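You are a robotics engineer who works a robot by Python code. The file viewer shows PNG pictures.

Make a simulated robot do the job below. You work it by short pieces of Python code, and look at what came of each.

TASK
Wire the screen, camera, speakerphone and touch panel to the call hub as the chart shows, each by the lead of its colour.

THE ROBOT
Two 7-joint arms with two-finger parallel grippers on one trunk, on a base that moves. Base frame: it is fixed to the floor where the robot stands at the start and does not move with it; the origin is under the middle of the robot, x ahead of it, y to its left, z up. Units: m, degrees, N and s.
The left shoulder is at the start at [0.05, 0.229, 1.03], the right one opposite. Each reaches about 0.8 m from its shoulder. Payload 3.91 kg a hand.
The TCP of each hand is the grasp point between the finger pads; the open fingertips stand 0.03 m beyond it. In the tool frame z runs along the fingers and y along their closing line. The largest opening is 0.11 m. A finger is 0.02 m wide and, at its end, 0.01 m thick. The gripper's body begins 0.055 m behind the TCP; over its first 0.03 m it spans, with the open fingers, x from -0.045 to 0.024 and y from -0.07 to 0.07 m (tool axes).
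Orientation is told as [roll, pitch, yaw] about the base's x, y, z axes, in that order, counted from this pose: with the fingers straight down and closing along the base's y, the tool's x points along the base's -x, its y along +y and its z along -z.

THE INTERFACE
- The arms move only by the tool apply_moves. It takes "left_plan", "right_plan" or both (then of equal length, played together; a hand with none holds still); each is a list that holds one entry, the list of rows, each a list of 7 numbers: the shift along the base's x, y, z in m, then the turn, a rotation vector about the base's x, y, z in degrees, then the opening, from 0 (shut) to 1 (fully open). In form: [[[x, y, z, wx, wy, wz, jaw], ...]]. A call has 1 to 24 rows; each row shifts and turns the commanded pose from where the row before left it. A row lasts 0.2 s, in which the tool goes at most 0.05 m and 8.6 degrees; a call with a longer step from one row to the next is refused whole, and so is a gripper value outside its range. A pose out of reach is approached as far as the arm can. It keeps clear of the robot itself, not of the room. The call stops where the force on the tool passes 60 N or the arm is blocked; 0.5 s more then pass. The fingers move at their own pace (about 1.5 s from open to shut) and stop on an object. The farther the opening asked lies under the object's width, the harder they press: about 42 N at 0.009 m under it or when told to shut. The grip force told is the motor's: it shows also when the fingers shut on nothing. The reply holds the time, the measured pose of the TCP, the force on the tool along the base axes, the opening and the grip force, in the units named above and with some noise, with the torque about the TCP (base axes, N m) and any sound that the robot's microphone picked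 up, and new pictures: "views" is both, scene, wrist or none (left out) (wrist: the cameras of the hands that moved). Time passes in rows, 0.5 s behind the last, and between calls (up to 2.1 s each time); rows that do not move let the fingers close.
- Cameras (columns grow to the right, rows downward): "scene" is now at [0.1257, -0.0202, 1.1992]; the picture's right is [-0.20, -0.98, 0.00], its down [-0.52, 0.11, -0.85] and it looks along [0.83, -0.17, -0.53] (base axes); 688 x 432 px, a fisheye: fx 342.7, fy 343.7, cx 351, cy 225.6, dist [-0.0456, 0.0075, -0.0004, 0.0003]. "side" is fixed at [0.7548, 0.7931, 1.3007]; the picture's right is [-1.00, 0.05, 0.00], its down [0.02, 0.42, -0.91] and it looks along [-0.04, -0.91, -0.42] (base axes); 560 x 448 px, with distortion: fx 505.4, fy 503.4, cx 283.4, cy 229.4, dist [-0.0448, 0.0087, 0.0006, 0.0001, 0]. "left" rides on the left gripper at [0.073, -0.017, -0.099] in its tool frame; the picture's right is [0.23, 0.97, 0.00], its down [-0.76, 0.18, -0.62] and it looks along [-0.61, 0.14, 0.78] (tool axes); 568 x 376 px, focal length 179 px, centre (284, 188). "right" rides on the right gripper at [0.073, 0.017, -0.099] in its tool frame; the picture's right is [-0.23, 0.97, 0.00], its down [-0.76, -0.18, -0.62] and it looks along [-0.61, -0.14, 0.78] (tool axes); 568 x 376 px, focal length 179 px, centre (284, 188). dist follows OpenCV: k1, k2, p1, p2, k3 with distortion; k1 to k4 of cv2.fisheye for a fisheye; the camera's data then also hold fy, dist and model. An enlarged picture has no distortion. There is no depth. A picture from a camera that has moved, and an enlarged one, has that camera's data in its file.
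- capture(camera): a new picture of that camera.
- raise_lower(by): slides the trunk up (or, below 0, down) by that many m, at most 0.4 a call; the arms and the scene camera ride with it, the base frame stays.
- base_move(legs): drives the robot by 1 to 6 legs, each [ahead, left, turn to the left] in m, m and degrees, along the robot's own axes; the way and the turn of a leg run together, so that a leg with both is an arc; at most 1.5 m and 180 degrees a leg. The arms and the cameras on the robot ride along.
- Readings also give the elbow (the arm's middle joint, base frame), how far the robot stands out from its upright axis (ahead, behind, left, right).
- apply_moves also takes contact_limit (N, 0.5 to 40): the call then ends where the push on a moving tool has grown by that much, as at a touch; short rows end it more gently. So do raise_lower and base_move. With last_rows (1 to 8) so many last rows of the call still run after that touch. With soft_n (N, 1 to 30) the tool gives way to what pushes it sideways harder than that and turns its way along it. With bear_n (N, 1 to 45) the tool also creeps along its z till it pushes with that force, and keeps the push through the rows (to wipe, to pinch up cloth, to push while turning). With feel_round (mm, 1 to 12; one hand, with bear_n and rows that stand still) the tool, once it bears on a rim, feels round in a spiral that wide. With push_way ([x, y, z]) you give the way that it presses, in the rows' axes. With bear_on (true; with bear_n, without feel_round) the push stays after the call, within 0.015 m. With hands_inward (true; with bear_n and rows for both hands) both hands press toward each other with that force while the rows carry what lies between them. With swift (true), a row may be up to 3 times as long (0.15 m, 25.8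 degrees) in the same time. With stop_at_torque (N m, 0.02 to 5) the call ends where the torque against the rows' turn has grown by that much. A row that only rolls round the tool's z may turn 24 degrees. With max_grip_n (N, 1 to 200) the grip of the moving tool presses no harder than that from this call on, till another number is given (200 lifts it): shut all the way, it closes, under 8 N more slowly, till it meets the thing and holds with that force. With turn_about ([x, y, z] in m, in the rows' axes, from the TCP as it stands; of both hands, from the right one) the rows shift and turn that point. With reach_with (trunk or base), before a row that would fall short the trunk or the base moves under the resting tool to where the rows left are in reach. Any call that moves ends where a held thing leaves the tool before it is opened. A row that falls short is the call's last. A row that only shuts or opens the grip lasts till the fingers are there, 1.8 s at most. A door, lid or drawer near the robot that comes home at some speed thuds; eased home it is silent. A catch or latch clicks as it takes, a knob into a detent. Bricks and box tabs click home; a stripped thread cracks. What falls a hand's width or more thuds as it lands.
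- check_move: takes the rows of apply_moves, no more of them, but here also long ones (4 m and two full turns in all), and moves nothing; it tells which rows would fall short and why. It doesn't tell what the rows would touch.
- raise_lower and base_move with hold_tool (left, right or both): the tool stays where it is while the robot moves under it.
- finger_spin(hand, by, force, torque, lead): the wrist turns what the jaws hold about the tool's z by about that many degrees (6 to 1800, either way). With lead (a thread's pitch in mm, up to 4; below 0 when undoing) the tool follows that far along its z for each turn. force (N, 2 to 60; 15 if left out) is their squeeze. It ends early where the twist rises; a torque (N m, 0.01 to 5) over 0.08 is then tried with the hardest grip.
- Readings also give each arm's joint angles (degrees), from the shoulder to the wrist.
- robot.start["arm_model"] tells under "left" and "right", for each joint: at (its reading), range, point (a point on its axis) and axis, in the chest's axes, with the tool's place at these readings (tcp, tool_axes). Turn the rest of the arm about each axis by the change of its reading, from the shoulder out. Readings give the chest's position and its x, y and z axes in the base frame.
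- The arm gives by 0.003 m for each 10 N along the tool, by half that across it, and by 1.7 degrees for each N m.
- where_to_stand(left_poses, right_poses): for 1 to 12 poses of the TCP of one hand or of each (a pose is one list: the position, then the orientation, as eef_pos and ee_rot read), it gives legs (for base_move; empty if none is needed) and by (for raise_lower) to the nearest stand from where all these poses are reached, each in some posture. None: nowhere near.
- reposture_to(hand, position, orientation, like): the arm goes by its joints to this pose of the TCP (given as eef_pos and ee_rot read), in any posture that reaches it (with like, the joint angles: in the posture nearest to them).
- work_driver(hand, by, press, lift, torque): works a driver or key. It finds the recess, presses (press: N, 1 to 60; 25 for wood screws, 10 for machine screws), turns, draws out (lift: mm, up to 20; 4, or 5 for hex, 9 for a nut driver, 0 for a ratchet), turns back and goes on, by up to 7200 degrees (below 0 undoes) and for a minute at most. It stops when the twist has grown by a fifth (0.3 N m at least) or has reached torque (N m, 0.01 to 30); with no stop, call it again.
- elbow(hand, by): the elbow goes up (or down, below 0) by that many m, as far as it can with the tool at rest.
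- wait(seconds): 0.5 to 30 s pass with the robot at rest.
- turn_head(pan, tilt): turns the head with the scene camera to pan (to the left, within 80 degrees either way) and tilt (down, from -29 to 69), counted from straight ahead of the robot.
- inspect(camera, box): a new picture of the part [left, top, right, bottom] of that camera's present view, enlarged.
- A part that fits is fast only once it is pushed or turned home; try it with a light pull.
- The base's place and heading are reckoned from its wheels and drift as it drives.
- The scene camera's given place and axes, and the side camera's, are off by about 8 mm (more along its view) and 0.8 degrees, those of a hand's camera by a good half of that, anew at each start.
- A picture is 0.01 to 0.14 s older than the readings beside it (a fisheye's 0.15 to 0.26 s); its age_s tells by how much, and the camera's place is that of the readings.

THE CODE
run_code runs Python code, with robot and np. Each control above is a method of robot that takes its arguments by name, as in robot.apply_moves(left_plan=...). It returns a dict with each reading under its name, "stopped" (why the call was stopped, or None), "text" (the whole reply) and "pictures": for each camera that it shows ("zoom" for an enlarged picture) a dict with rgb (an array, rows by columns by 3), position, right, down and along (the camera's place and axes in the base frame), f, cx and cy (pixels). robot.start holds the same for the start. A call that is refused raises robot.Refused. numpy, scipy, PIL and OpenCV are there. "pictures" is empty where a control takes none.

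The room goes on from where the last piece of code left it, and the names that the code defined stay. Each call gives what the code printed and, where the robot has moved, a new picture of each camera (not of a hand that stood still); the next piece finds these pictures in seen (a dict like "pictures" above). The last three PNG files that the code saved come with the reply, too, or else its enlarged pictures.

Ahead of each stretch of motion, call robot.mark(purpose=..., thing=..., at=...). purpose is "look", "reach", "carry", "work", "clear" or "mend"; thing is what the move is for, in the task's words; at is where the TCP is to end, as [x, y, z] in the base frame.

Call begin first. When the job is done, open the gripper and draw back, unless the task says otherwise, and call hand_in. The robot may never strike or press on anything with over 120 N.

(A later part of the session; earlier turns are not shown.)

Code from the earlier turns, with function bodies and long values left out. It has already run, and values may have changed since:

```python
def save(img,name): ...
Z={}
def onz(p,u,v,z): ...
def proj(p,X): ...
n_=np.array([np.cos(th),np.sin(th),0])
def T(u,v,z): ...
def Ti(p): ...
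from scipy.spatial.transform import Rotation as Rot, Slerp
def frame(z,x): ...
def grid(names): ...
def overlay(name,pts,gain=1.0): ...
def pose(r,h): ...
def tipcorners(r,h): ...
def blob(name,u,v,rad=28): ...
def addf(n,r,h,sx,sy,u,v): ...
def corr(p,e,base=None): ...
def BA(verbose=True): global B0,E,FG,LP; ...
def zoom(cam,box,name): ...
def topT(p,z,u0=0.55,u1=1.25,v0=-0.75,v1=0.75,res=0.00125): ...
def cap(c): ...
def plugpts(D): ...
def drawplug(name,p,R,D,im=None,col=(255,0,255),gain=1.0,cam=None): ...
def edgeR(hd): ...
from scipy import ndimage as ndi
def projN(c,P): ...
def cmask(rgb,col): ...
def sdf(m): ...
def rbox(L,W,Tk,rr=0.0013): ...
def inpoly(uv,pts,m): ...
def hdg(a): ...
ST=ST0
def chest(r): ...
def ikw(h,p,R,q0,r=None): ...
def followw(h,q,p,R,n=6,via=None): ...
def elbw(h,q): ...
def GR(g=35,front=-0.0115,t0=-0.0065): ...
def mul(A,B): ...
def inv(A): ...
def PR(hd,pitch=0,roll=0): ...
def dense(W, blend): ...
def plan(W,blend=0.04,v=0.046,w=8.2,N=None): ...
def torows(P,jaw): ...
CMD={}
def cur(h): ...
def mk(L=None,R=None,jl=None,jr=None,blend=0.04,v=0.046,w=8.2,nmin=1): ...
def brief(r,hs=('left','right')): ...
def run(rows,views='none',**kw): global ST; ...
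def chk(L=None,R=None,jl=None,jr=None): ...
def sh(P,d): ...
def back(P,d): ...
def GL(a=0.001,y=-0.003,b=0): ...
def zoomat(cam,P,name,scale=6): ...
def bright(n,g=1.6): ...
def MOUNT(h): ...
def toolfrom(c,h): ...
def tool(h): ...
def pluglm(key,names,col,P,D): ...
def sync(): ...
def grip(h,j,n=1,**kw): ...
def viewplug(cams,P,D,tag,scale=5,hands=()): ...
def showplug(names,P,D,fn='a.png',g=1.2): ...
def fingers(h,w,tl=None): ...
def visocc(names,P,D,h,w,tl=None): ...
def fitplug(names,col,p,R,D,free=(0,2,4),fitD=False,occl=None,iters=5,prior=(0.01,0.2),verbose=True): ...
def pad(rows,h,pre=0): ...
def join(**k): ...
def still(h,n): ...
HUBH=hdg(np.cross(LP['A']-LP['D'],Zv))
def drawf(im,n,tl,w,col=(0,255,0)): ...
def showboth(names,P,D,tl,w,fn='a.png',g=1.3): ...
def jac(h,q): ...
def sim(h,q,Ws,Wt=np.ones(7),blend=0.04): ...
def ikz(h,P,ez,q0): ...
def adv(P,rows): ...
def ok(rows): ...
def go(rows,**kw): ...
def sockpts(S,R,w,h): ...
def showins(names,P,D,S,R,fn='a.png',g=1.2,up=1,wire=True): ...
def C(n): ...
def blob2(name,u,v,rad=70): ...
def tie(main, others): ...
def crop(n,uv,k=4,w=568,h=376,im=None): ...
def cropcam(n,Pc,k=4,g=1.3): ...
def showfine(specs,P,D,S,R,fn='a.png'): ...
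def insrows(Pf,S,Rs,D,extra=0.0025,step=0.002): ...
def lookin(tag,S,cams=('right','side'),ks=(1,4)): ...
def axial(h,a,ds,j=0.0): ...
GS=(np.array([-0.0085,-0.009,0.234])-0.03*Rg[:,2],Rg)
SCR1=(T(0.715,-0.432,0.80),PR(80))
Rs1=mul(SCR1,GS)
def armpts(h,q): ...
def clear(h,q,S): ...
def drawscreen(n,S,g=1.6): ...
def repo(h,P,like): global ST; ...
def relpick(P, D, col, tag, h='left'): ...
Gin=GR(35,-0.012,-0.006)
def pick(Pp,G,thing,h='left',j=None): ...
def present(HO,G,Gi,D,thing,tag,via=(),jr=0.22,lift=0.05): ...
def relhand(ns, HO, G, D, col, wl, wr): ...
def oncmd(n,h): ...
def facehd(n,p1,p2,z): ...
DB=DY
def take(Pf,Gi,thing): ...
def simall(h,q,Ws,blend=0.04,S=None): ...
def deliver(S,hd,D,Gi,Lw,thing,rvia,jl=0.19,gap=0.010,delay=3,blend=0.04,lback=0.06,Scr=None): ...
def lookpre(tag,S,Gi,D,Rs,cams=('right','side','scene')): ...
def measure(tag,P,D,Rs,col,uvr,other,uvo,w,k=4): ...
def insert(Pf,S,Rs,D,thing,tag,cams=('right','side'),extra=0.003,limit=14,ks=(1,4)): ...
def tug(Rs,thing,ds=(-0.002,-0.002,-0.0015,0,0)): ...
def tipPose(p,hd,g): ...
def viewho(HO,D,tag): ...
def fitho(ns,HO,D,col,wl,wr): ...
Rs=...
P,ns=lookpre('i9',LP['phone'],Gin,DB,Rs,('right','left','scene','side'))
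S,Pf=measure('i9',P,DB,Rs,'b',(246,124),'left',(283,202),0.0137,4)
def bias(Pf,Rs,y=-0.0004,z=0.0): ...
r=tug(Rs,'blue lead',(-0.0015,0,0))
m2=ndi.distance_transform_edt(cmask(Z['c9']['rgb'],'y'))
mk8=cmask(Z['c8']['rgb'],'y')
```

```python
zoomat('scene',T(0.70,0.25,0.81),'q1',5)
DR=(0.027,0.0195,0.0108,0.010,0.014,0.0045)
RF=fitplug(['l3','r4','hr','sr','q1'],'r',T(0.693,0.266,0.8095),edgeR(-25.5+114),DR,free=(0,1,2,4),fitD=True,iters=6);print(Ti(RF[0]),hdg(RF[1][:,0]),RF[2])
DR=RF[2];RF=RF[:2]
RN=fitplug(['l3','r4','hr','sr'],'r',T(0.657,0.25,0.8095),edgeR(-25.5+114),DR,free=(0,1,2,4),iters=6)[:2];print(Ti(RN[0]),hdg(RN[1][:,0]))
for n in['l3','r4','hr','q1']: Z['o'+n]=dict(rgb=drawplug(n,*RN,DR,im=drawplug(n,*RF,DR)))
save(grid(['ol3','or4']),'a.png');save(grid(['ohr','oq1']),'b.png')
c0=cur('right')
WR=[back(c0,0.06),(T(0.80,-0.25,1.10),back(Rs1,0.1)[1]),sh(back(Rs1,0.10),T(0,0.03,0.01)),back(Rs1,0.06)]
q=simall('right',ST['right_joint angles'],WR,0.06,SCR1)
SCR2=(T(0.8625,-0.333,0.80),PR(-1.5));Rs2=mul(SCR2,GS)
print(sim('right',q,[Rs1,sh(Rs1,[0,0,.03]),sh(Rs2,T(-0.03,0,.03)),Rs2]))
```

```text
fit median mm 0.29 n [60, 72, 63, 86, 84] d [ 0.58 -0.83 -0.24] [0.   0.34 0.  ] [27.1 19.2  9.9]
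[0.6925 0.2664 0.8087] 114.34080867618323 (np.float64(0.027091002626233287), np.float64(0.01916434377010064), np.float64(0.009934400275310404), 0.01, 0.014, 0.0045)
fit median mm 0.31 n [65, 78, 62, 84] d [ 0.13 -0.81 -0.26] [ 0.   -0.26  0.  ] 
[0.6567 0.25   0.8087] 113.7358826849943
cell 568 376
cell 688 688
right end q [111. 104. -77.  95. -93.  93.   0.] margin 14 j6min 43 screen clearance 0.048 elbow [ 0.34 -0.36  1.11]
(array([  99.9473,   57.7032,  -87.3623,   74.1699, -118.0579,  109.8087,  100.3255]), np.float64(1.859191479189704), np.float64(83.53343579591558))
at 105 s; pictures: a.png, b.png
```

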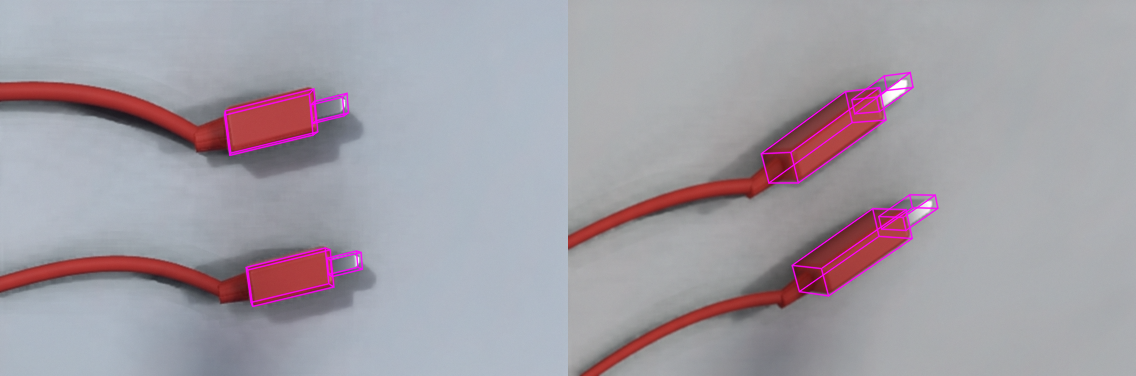

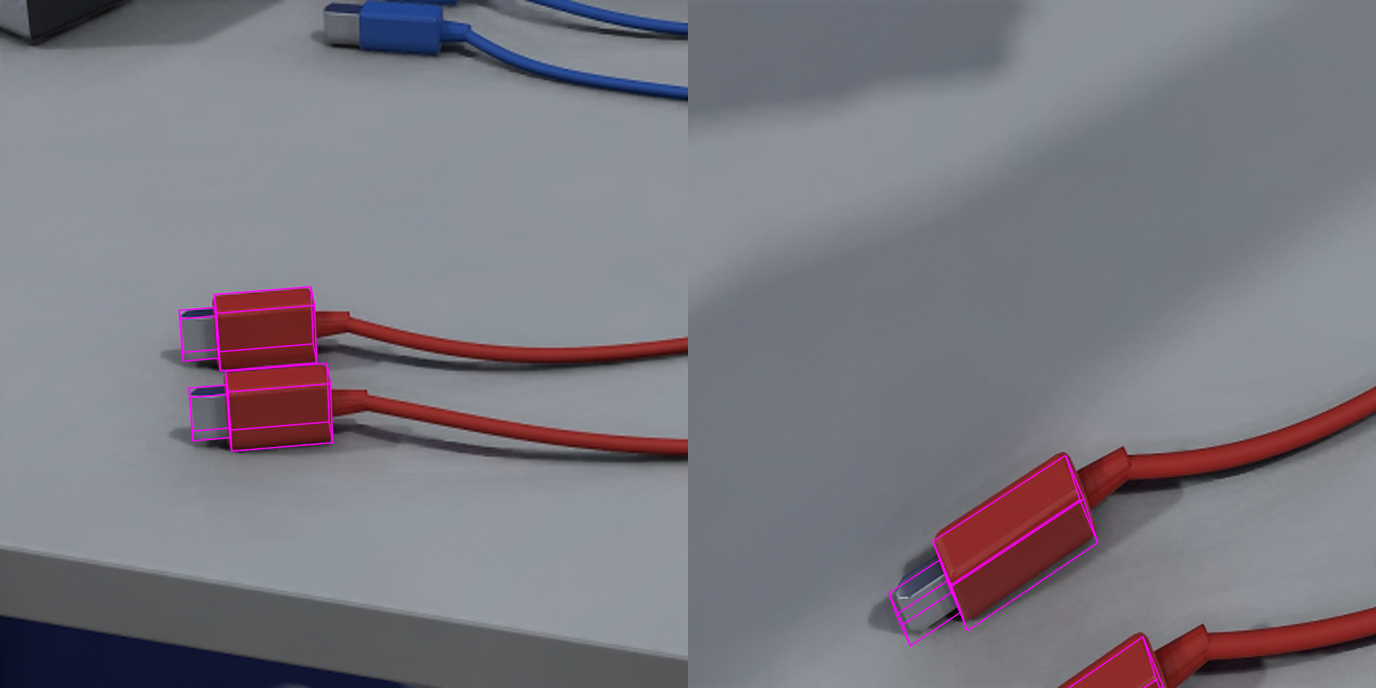

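```python
DR=(0.027,0.019,0.010,0.010,0.014,0.0045)
RF[0][2]=0.8093;RN[0][2]=0.8093
GLr=GL(0.001,-0.0045,5);Lg=mul(RF,GLr);Lpre=sh(Lg,[0,0,0.045])
WL=[sh(Lg,T(0.02,-0.01,0.11)),Lpre];simall('left',ST['left_joint angles'],WL)
robot.mark(purpose='clear',thing='blue lead',at=list(WR[0][0]))
r=grip('right',0.22)
robot.mark(purpose='reach',thing='screen',at=list(Rs1[0]))
r=go(mk(WL,WR,jr=lambda s:0.22 if s<0.3 else 0.42,blend=0.05))
zoomat('right',SCR1[0]+[0,0,0.25],'t1',1.5);oncmd('t1','right');zoomat('side',SCR1[0]+[0,0,0.2],'t3',4)
save(grid([drawscreen('t1',SCR1),drawscreen('t3',SCR1)]),'b.png')
RF2=relpick(RF,DR,'r','p5')
```

```text
left end q [  83.   37.  -94.  122. -101.   81.   20.] margin 19 j6min 40 screen clearance 9 elbow [0.64 0.58 1.09]
right [ 0.9656 -0.1735  0.8516] F [-0.1  0.6  0.6] w 0.0238 g 0.0 q [  78.   54.  -95.   78. -113.   43.   32.] elb [ 0.59 -0.29  1.09]  err [ 2.5 -0.7 -1.1] mm [-0.1 -0.2 -0.3] deg
t 106.2 stopped: None ["right joints allow a turn about the tool's z of: [150.0, -210.0]"]
left [0.6917 0.2682 0.8793] F [-0.9  0.5  0. ] w 0.0208 g 0.1 q [  82.   37.  -94.  122. -102.   82.   20.] elb [0.64 0.58 1.09]  err [ 0.7 -1.5 -0.4] mm [-0.2 -0.1  0.3] deg
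right [ 0.6797 -0.4332  1.1099] F [-0.3 -0.9  0.7] w 0.046 g 0.2 q [109. 104. -76.  95. -92.  92.   0.] elb [ 0.34 -0.35  1.11]  err [ 1.6  0.9 -2. ] mm [ 0.3 -0.   0.2] deg
t 110.4 stopped: None ["left joints allow a turn about the tool's z of: [190.0, -150.0]", "right joints allow a turn about the tool's z of: [170.0, -170.0]"]
cell 568 445
fit median mm 0.14 n [103] d [ 2.72  0.   -0.09] [ 0.  -0.1  0. ] 
cell 568 376
pick [0.6913 0.2689 0.8093] 114.2 tool off [ 0.7 -1.4 -1.9]
at 110 s; pictures: scene, right, left, side, b.png, a.png
```

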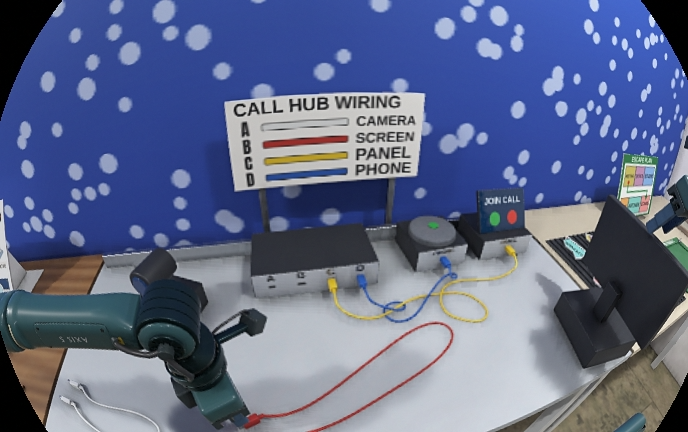

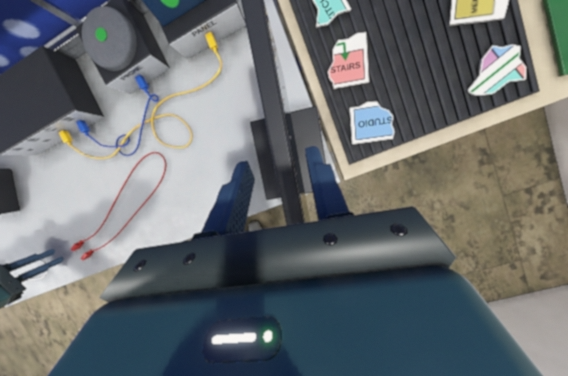

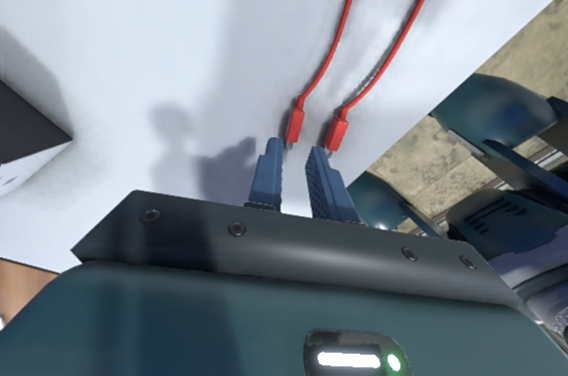

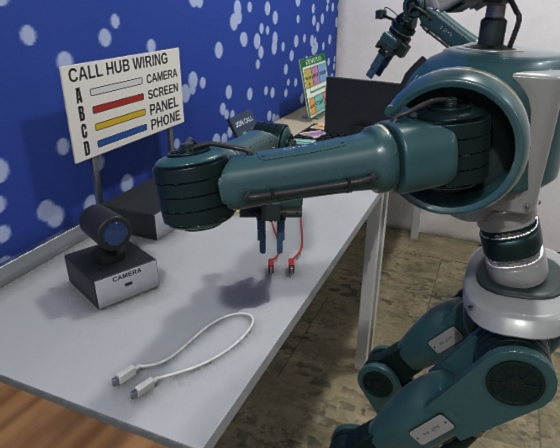

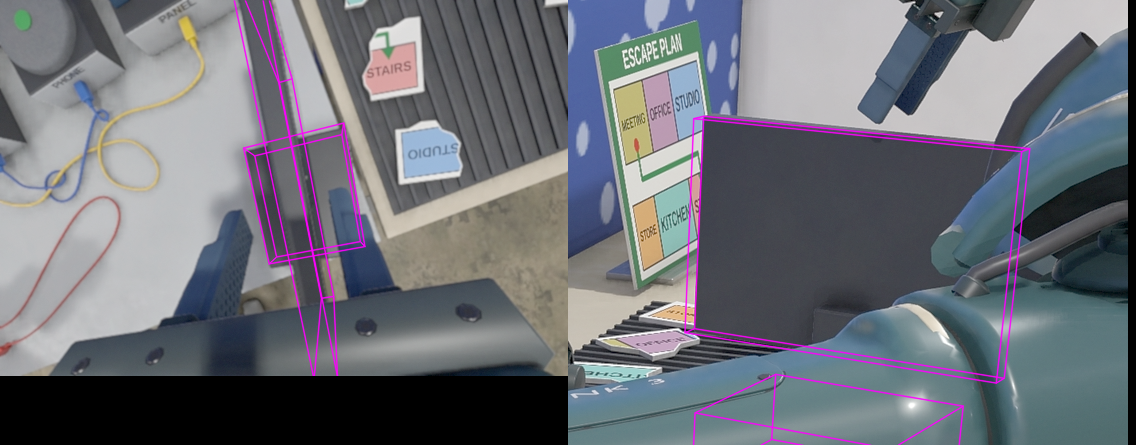

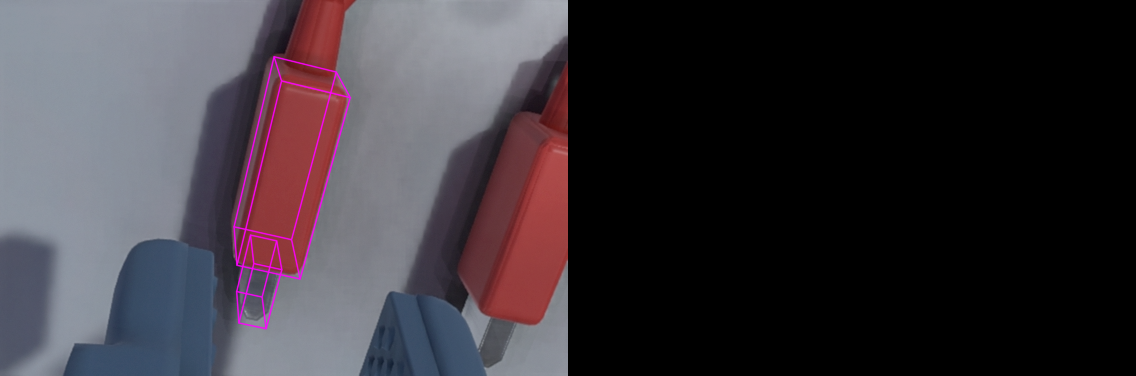

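```python
Rs1b=sh(Rs1,T(-0.001,0,0))
robot.mark(purpose='reach',thing='screen',at=list(Rs1b[0]))
r=go(mk(None,[Rs1b],v=0.025))
r=grip('right',0.0)
if not 0.016<r['right_width']<0.02: raise RuntimeError('grip')
robot.mark(purpose='carry',thing='screen',at=list(Rs2[0]))
a=mk(None,[sh(Rs1b,[0,0,0.022])],v=0.012)['right']
c0=cur('right');CMD['right']=adv(c0,a)
b=mk(None,[sh(Rs2,T(-0.035,-0.005,0.024)),sh(Rs2,T(-0.015,0,0.006))],blend=0.015,v=0.025,w=5.5)['right'];CMD['right']=c0
r=go({'right':a+b});print(r['right_moment'])
Sx=mul(cur('right'),inv(GS))
zoomat('right',Sx[0]+T(0.05,0,0.02),'t1',3);oncmd('t1','right');zoomat('scene',Sx[0]+[0,0,0.06],'t2',2.5);zoomat('side',Sx[0]+[0,0,0.05],'t3',4)
save(grid([drawscreen('t1',Sx,1.2),drawscreen('t3',Sx)]),'a.png');save(Z[drawscreen('t2',Sx)]['rgb'],'b.png')
```

```text
right [ 0.7084 -0.4391  1.0597] F [-0.2 -0.5 -1.6] w 0.046 g 0.1 q [104. 103. -83.  93. -92.  81.   0.] elb [ 0.34 -0.36  1.12]  err [ 1.7  0.2 -0.3] mm [ 0.3 -0.   0.1] deg
t 111.6 stopped: None ["right joints allow a turn about the tool's z of: [170.0, -170.0]"]
right [ 0.7088 -0.4405  1.0601] F [ 1.3 -2.   0. ] w 0.018 g 42.0 q [104. 103. -83.  94. -92.  81.   0.] elb [ 0.34 -0.36  1.12]  err [ 2.2 -1.1  0.1] mm [ 0.1 -0.  -0.1] deg
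t 112.6 stopped: None ["right joints allow a turn about the tool's z of: [170.0, -170.0]"]
right [ 0.8406 -0.3274  1.063 ] F [  0.    0.9 -25. ] w 0.018 g 42.0 q [ 100.   61.  -86.   79. -118.  112.  101.] elb [ 0.56 -0.31  1.16]  err [ 1.5 -0.6 -3. ] mm [ 0.3 -0.   0.4] deg
t 117.6 stopped: None ["right joints allow a turn about the tool's z of: [70.0, -270.0]"]
[0.02, 0.19, -0.01]
cell 568 445
at 118 s; pictures: scene, right, side, a.png, b.png
```

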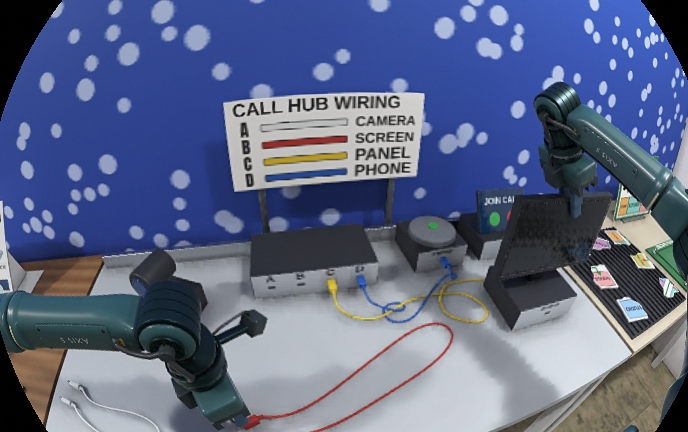

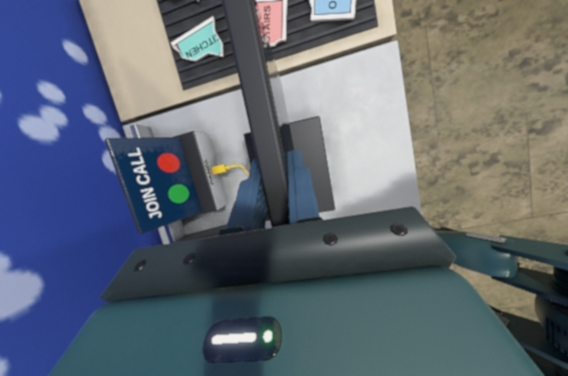

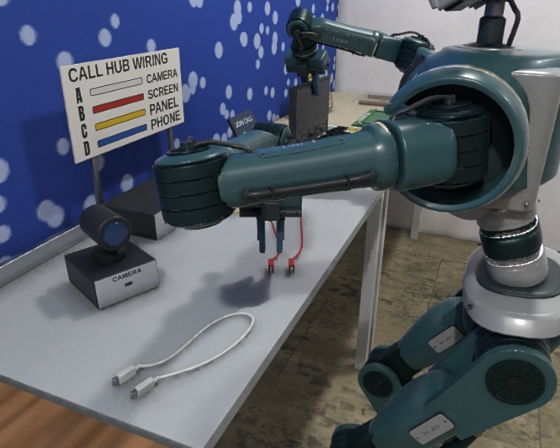

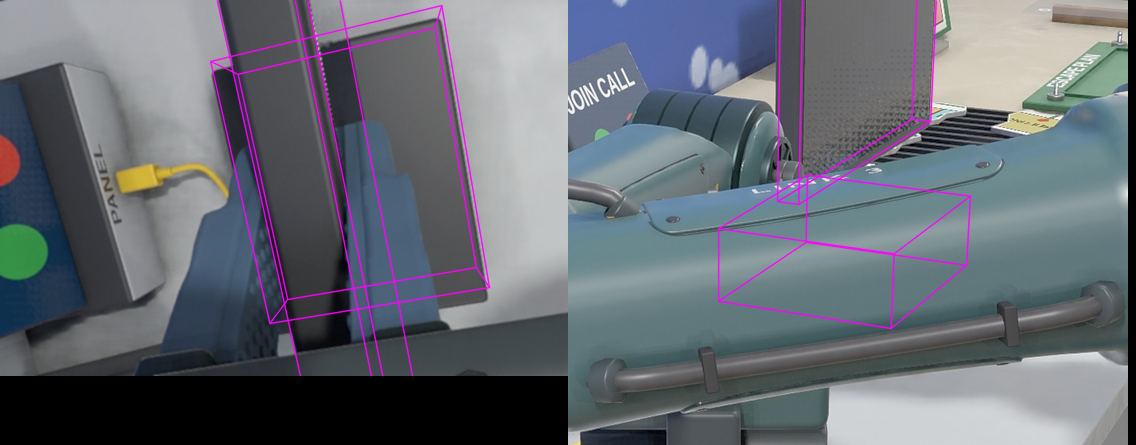

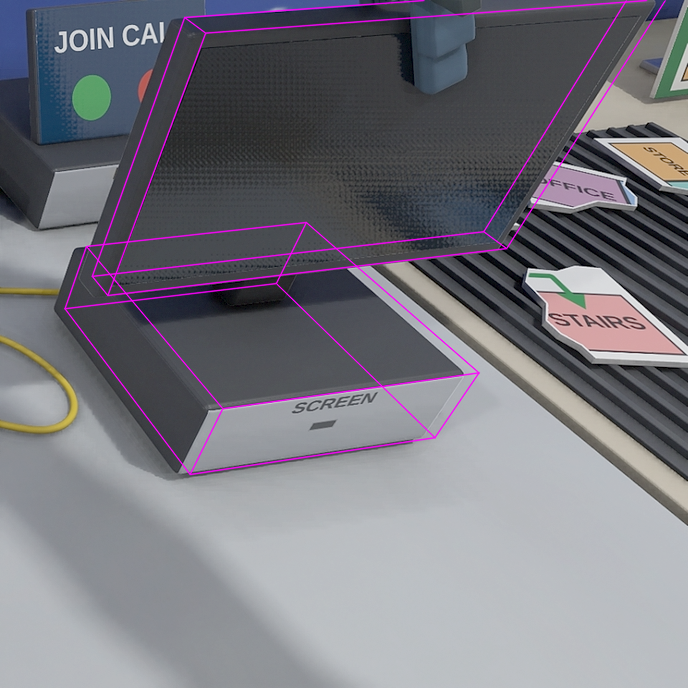

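```python
robot.mark(purpose='carry',thing='screen',at=list(Rs2[0]))
rows=[[float(x) for x in T(*d)]+[0,0,0,0.0] for d in [(0.004,-0.001,-0.0005),(0.005,-0.001,-0.001),(0.004,0,-0.001),(0.001,0,-0.002),(0,0,-0.0025),(0,0,-0.0025),(0,0,-0.002),(0,0,-0.0015),(0,0,0),(0,0,0)]]
r=run({'right':rows});print(r['right_moment'])
```

```text
right [ 0.853  -0.3298  1.0603] F [-2.8 -3.6 -5.5] w 0.018 g 41.6 q [  99.   58.  -86.   74. -119.  110.  100.] elb [ 0.57 -0.3   1.16]  err [-0.2 -1.   7.3] mm [ 0.  -0.  -0.3] deg
t 119.8 stopped: None ["right joints allow a turn about the tool's z of: [70.0, -270.0]"]
[0.04, 0.41, -0.02]
at 120 s; pictures: scene, right, side
```

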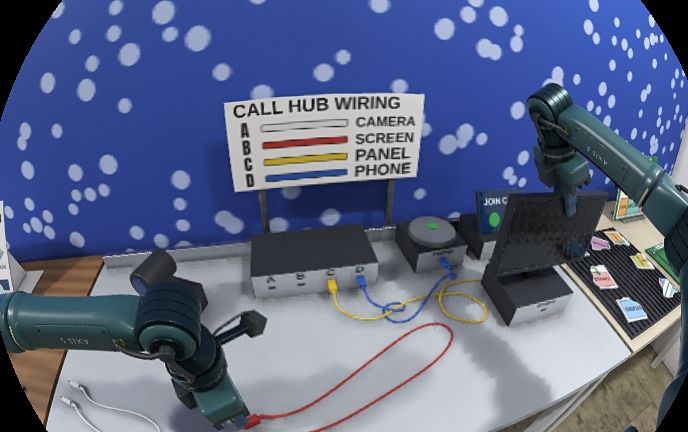

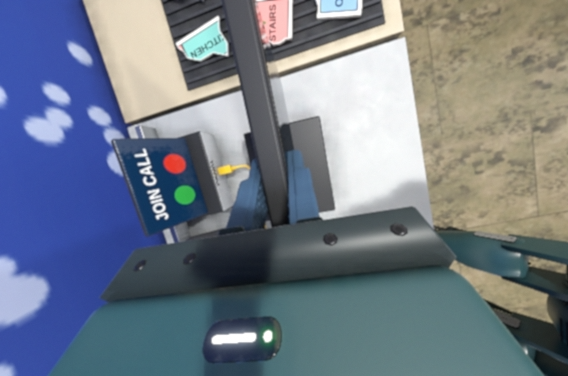

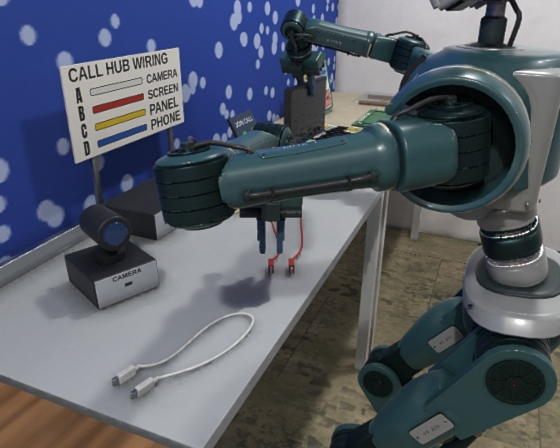

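```python
robot.mark(purpose='clear',thing='screen',at=list(back(cur('right'),0.065)[0]))
r=grip('right',0.42)
Lg=mul(RF2,GLr)
Rup=sh(back(cur('right'),0.065),[0,0,0.008])
robot.mark(purpose='reach',thing='red lead',at=list(Lg[0]))
r=go(join(left=mk([sh(Lg,[0,0,0.022]),Lg],blend=0.01,v=0.018)['left'],right=mk(None,[Rup],v=0.03)['right']))
if r['stopped'] or np.linalg.norm(r['left_force'])>4: raise RuntimeError('touch')
r=grip('left',0.0)
zoomat('right',T(0.94,-0.33,0.82),'t1',4);oncmd('t1','right');zoomat('scene',T(0.85,-0.32,0.86),'t2',2.5)
SCR2=(T(0.8615,-0.328,0.80),PR(-1.5))
save(Z[bright('t1',1.3)]['rgb'],'a.png');save(Z[drawscreen('t2',SCR2)]['rgb'],'b.png')
```

```text
right [ 0.8526 -0.328   1.0614] F [-0.4  0.4  0. ] w 0.0458 g 0.0 q [  99.   58.  -86.   74. -119.  110.  100.] elb [ 0.57 -0.3   1.16]  err [-0.6  0.8  8.4] mm [-0.  -0.1 -0.2] deg
t 122.3 stopped: None ["right joints allow a turn about the tool's z of: [70.0, -270.0]"]
left [0.6894 0.2707 0.8337] F [-0.2  0.  -0.8] w 0.0208 g 0.1 q [  77.   37.  -98.  120. -108.   78.   20.] elb [0.64 0.58 1.07]  err [-0.4 -1.5 -1. ] mm [-0.1 -0.   0.4] deg
right [ 0.8553 -0.2948  1.1156] F [-0.1 -0.5  0.1] w 0.0458 g 0.1 q [ 111.   53.  -95.   73. -112.  114.  102.] elb [ 0.58 -0.28  1.2 ]  err [ 1.3  1.5 -1.7] mm [ 0.  -0.  -0.3] deg
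t 123.8 stopped: None ["left joints allow a turn about the tool's z of: [190.0, -170.0]", "right joints allow a turn about the tool's z of: [70.0, -270.0]"]
left [0.6894 0.2707 0.8335] F [-0.3  0.3  0.7] w 0.0097 g 41.8 q [  77.   37.  -98.  120. -108.   78.   20.] elb [0.64 0.58 1.07]  err [-0.4 -1.5 -1.2] mm [-0.1 -0.   0.4] deg
t 124.3 stopped: None ["left joints allow a turn about the tool's z of: [190.0, -170.0]"]
at 124 s; pictures: scene, right, left, side, a.png, b.png
```

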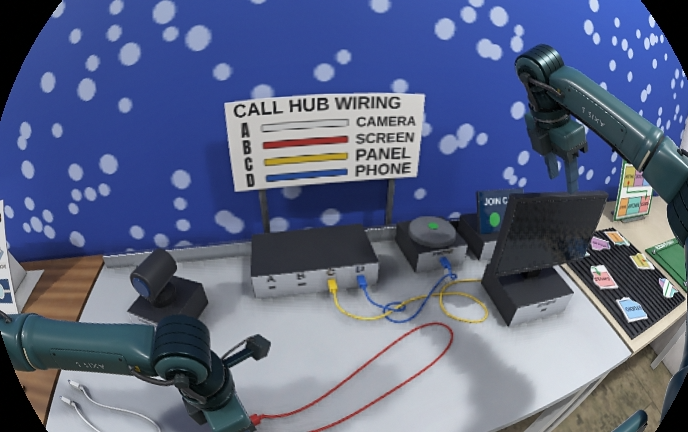

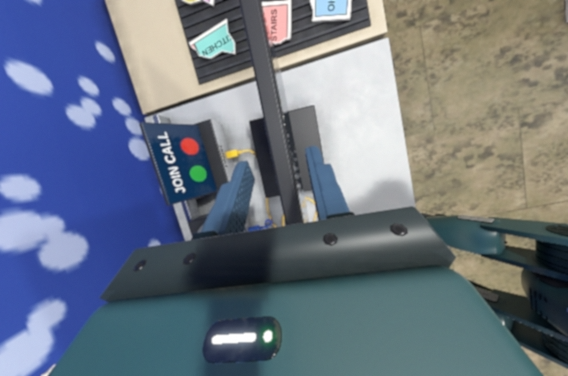

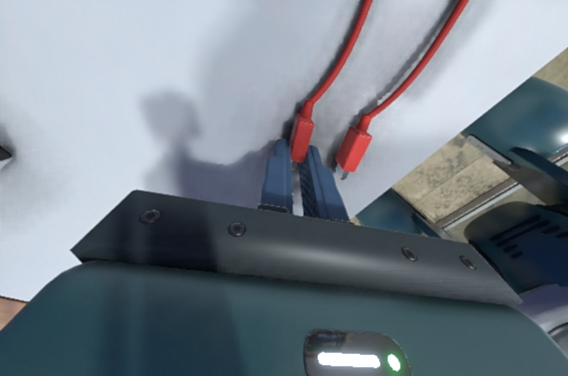

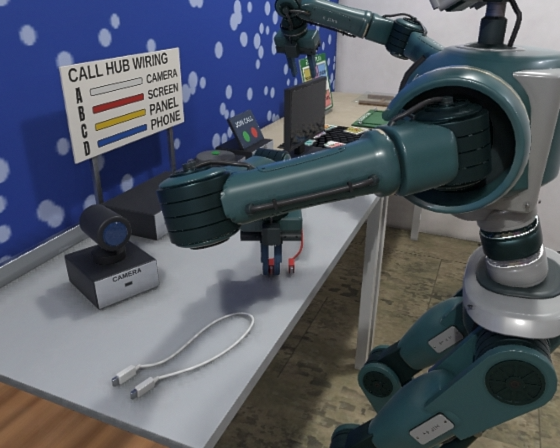

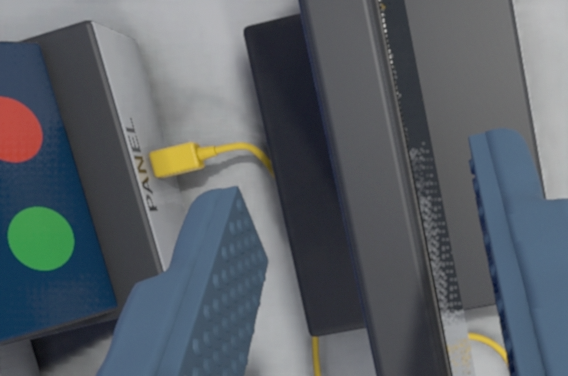

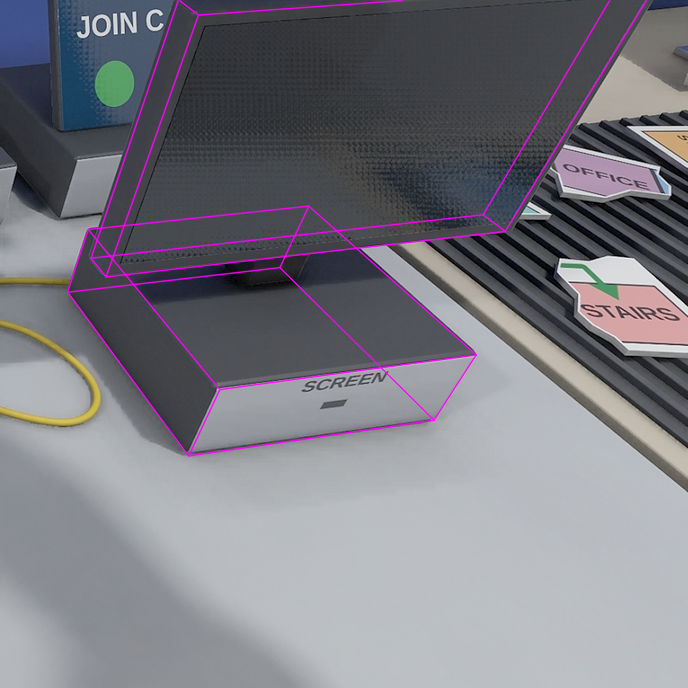

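```python
HO=(T(0.82,0.16,0.935),PR(15,0,35));Lho=mul(HO,GLr);Rho=mul(HO,Gin)
def mid(A,B,s,p): return (p,Slerp([0,1],Rot.from_matrix([A[1],B[1]]))(s).as_matrix())
WR=[mid(cur('right'),Rho,0.35,T(0.79,-0.17,1.125)),back(Rho,0.12),back(Rho,0.035)]
WL=[sh(cur('left'),T(0,0,0.06)),Lho]
simall('left',ST['left_joint angles'],WL);q=simall('right',ST['right_joint angles'],WR,0.05,SCR2)
Rb=mul((LP['B']-0.02*n_,PR(1)),Gin);print(sim('right',q,[Rho,Rb]))
robot.mark(purpose='carry',thing='red lead',at=list(Lho[0]))
r=go(mk(WL,WR,jr=lambda s:0.42 if s<0.4 else 0.27,blend=0.05))
ns=viewho(HO,DR,'h7');Pf=fitho(ns,HO,DR,'r',0.0097,0.0297)
```

```text
left end q [  75.   39.  -83.  101.  -76.   39. -120.] margin 19 j6min 37 screen clearance 9 elbow [0.63 0.59 1.06]
right end q [  85.   52.  -91.  127. -118.   45.   82.] margin 1 j6min 45 screen clearance 0.085 elbow [ 0.59 -0.28  1.11]
(array([  83.1662,   17.5159, -103.2049,   84.4312, -131.2799,   64.529 ,   81.0189]), np.float64(16.52238383169488), np.float64(44.065486984877936))
left [0.8188 0.1802 0.9496] F [ 0.8 -0.4  0. ] w 0.0096 g 42.3 q [  75.   38.  -83.  100.  -75.   39. -120.] elb [0.63 0.58 1.07]  err [ 0.7 -0.8  0. ] mm [-0.1  0.3 -0. ] deg
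right [0.771  0.1205 0.9725] F [0.9 0.1 0.9] w 0.03 g 0.1 q [  91.   52.  -98.  128. -118.   41.   85.] elb [ 0.6  -0.28  1.13]  err [-0.5  1.5 -1.2] mm [ 0.3  0.1 -0.2] deg
t 128.2 stopped: None ["left joints allow a turn about the tool's z of: [50.0, -360.0]", "right joints allow a turn about the tool's z of: [140.0, -320.0]"]
fit median mm 0.14 n [68, 68] d [0.45 1.49 0.52] [-0.13  0.16  0.02] 
fit median mm 0.1 n [68] d [0.21 0.09 0.  ] [0.   0.   0.15] 
against plan [0.66 1.58 0.52] [-0.13  0.16  0.17]
at 128 s; pictures: scene, right, left, side, a.png
```

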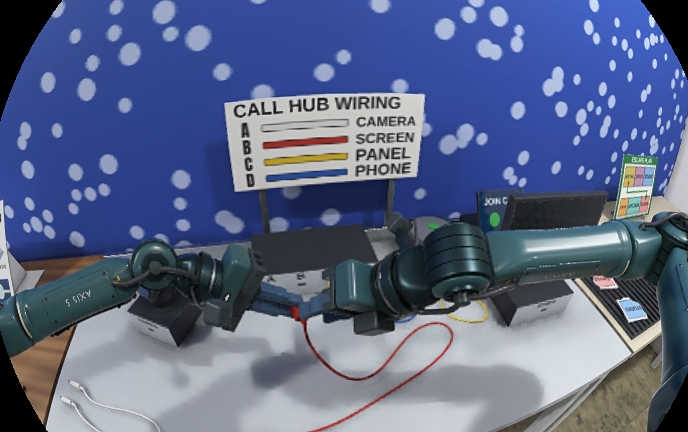

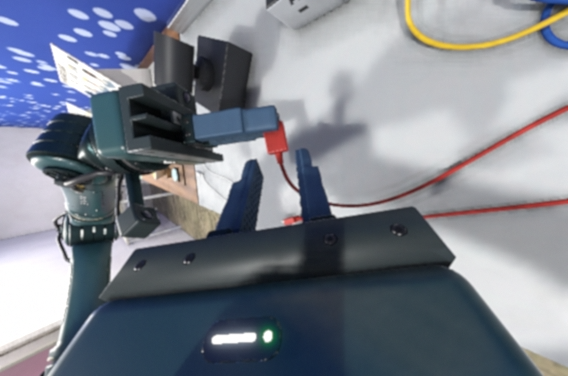

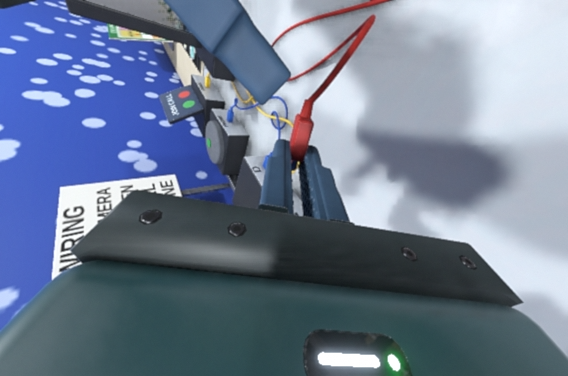

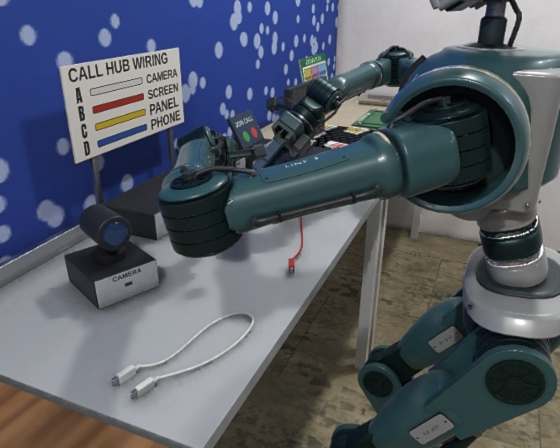

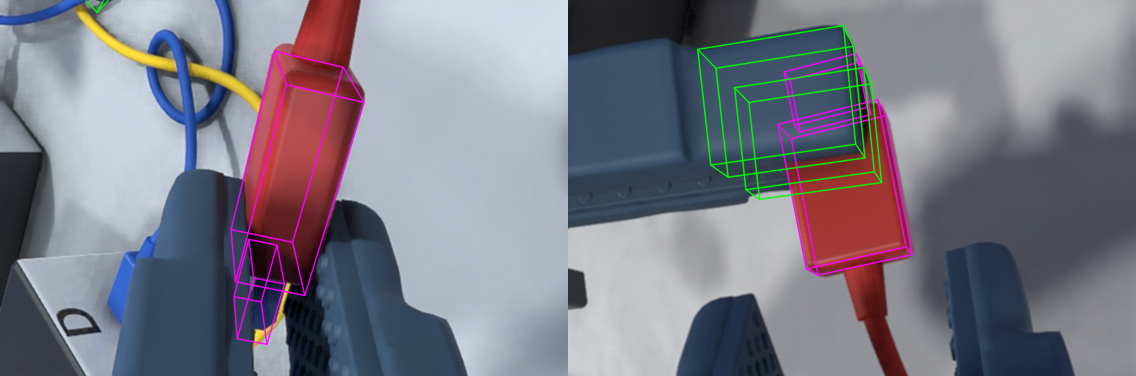

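```python
def los(h,q,Pt):
    o=np.array([0.7548,0.7931,1.3007]);d=(Pt-o)/np.linalg.norm(Pt-o);s,e,w,t=armpts(h,q);out=[]
    for a,b in((s,e),(e,w),(w,t)):
        P=np.array([a+(b-a)*k for k in np.linspace(0,1,21)])-o;out.append(np.linalg.norm(P-np.outer(P@d,d),axis=1).min().round(3))
    return out
print('ref D visible',los('left',[87,17,-97,56,-85,78,-46],LP['D']),'ref B hidden',los('left',[82,37,-94,122,-102,82,20],LP['B']))
Lg2=mul(RN,GLr)
for dz in (0.12,0.16,0.2,0.24):
    q,m,j=sim('left',ST['left_joint angles'],[back(cur('left'),0.06),sh(Lg2,T(0.02,0,dz))]);print(dz,q.round(),round(m),elbw('left',q).round(2),los('left',q,LP['B']))
```

```text
ref D visible [np.float64(0.062), np.float64(0.062), np.float64(0.111)] ref B hidden [np.float64(0.031), np.float64(0.031), np.float64(0.156)]
0.12 [ 96.  34. -93. 125. -88.  83.  24.] 16 [0.65 0.57 1.16] [np.float64(0.091), np.float64(0.091), np.float64(0.183)]
0.16 [102.  34. -92. 124. -80.  84.  23.] 17 [0.65 0.57 1.19] [np.float64(0.118), np.float64(0.118), np.float64(0.188)]
0.2 [109.  34. -90. 122. -73.  86.  22.] 18 [0.64 0.57 1.21] [np.float64(0.143), np.float64(0.143), np.float64(0.2)]
0.24 [114.  34. -89. 119. -67.  88.  20.] 19 [0.63 0.56 1.24] [np.float64(0.165), np.float64(0.166), np.float64(0.218)]
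at 128 s; pictures: none, as the robot has not moved
```

```python
Pf2=(Pf[0]+Pf[1]@np.array([0.0,-0.0003,0]),HO[1])
r=take(Pf2,Gin,'red lead')
if not 0.0175<r['right_width']<0.0205: raise RuntimeError('grip')
print(Ti(LP['B']))
r,Rs=deliver(LP['B']+T(0,0.001,0.0005),HUBH,DR,Gin,[sh(Lg2,T(0.005,0.025,0.125))],'red lead',[(-0.035,0.0,0.025)],Scr=SCR2,delay=4)
P,ns=lookpre('i11',LP['B'],Gin,DR,Rs,('right','side'))
```

```text
right [0.7887 0.1411 0.9519] F [ 0.4 -0.3 -0.1] w 0.03 g 0.2 q [  88.   46.  -98.  122. -122.   41.   87.] elb [ 0.62 -0.26  1.12]  err [1.6 0.2 0.5] mm [ 0.1  0.1 -0.4] deg
t 129.4 stopped: None ["right joints allow a turn about the tool's z of: [140.0, -320.0]"]
right [0.7889 0.1407 0.9519] F [ 1.1 -1.8 -0.2] w 0.0188 g 42.0 q [  88.   46.  -98.  122. -122.   41.   87.] elb [ 0.62 -0.26  1.12]  err [ 1.8 -0.2  0.5] mm [ 0.1  0.2 -0.4] deg
t 130.2 stopped: None ["right joints allow a turn about the tool's z of: [140.0, -320.0]"]
left F [0.0, 1.5, 0.1]
[0.9778 0.1421 0.8313]
left end q [ 96.  40. -92. 130. -87.  84.  24.] margin 13 j6min 39 screen clearance 9 elbow [0.63 0.59 1.16]
right end q [  87.   16. -108.   84. -129.   62.   84.] margin 22 j6min 41 screen clearance 0.118 elbow [ 0.69 -0.12  1.1 ]
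left [0.8194 0.1812 0.9483] F [-0.2 -0.1 -0.8] w 0.0206 g 0.1 q [  75.   38.  -83.  100.  -75.   39. -120.] elb [0.63 0.59 1.06]  err [ 1.3  0.2 -1.3] mm [0.  0.3 0.1] deg
t 130.8 stopped: None ["left joints allow a turn about the tool's z of: [50.0, -360.0]"]
left [0.6603 0.2769 0.9579] F [-0.2  0.7  0.6] w 0.0206 g 0.1 q [ 97.  39. -93. 130. -87.  83.  24.] elb [0.63 0.59 1.16]  err [ 0.  -1.4 -1.8] mm [-0.1 -0.1  0.1] deg
right [0.9219 0.1425 0.8497] F [ 0.2  0.4 -0.3] w 0.0188 g 41.3 q [  87.   16. -109.   84. -128.   61.   84.] elb [ 0.69 -0.11  1.11]  err [ 1.4  0.1 -0.7] mm [ 0.  -0.1 -0.2] deg
t 134.5 stopped: None ["left joints allow a turn about the tool's z of: [190.0, -150.0]", "right joints allow a turn about the tool's z of: [120.0, -270.0]"]
cell 568 445
i11right socket at [281. 138.]
i11side socket at [271. 220.]
at 134 s; pictures: scene, right, left, side, a.png
```

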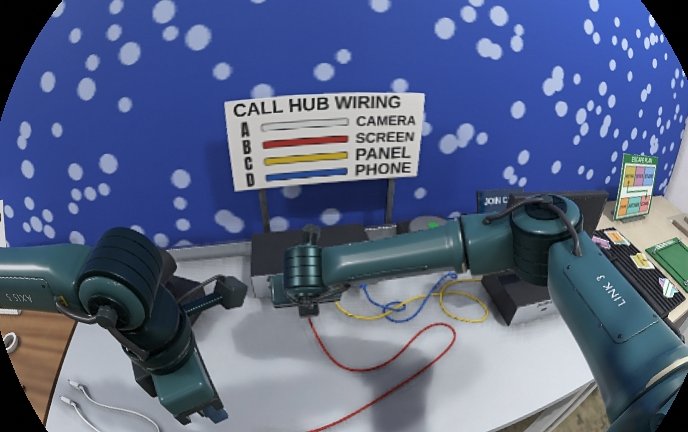

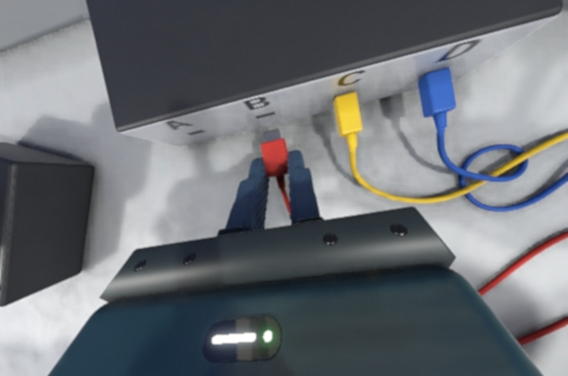

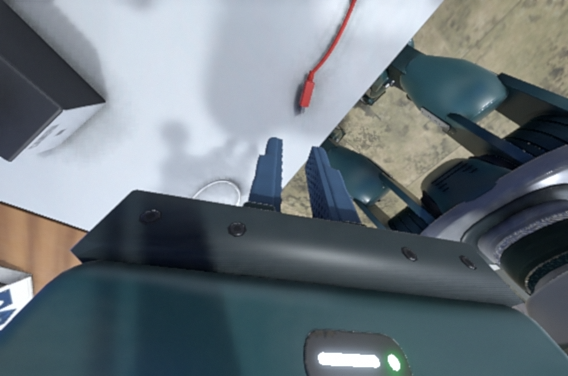

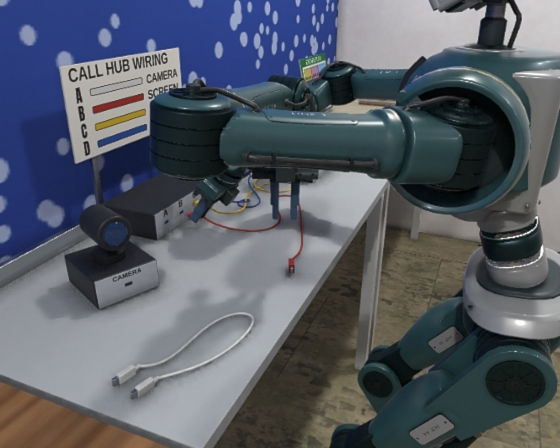

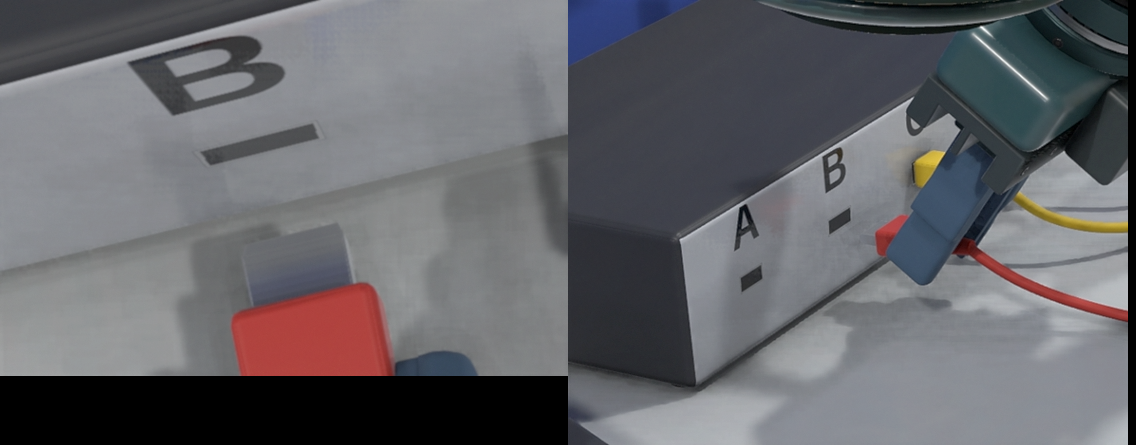

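```python
S,Pf=measure('i11',P,DR,Rs,'r',(260,144),'side',(271,220),0.0188,4)
```

```text
i11right blob 1855 259.8 144.3
i11side blob 293 271.2 220.5
socket [0.9771 0.1448 0.8327] shifts [array([ 1. , -0. ,  0.4])]
fit median mm 0.1 n [54, 19] d [-1.46  0.23 -1.84] [0.   0.08 0.02] 
plug in socket frame [-20.79  -1.47  -2.73] [0.   0.08 0.02]
cell 568 376
at 134 s; pictures: a.png
```

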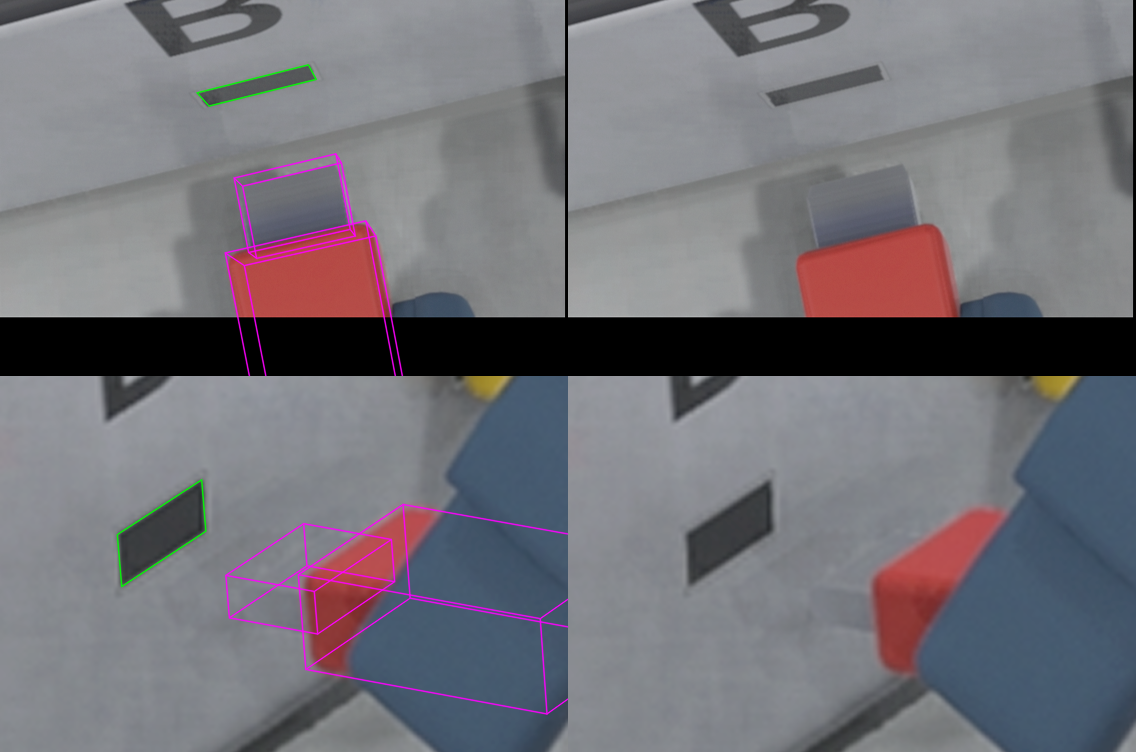

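```python
def tug2(Rs,thing,r):
    f=-(Rs[:,0]@np.array(r['right_force']));d=min(0.0075,0.00036*(max(f,0)+4.0)+0.0004)
    return tug(Rs,thing,(-0.4*d,-0.4*d,-0.2*d,0,0))
r=insert(bias(Pf,Rs,-0.0002),S,Rs,DR,'red lead','i12')
if 'snap' in r['text'] and not r['stopped']: r=tug2(Rs,'red lead',r)
lookin('i12',S,('right','side'))
```

```text
right [0.9424 0.1435 0.8525] F [-8.8 -2.   0. ] w 0.0188 g 42.1 q [  87.   14. -108.   78. -125.   60.   80.] elb [ 0.69 -0.1   1.1 ]  err [-1.8 -0.8 -0.6] mm [-0.   0.4 -0.3] deg
t 137.3 stopped: None ["right joints allow a turn about the tool's z of: [120.0, -260.0]", 'heard: snap']
moved [22.   0.9  2.1] F [-8.8 -1.9 -0. ] [0.04, 0.16, -0.07]
right [0.9424 0.1434 0.8522] F [5.8 0.1 0.2] w 0.0188 g 42.1 q [  87.   14. -108.   79. -126.   60.   80.] elb [ 0.7  -0.11  1.1 ]  err [ 3.2 -0.9 -0.9] mm [-0.1 -0.  -0.2] deg
t 138.3 stopped: None ["right joints allow a turn about the tool's z of: [120.0, -260.0]"]
pull F [5.8 0.  0.2]
cell 568 376
at 138 s; pictures: scene, right, side, a.png
```

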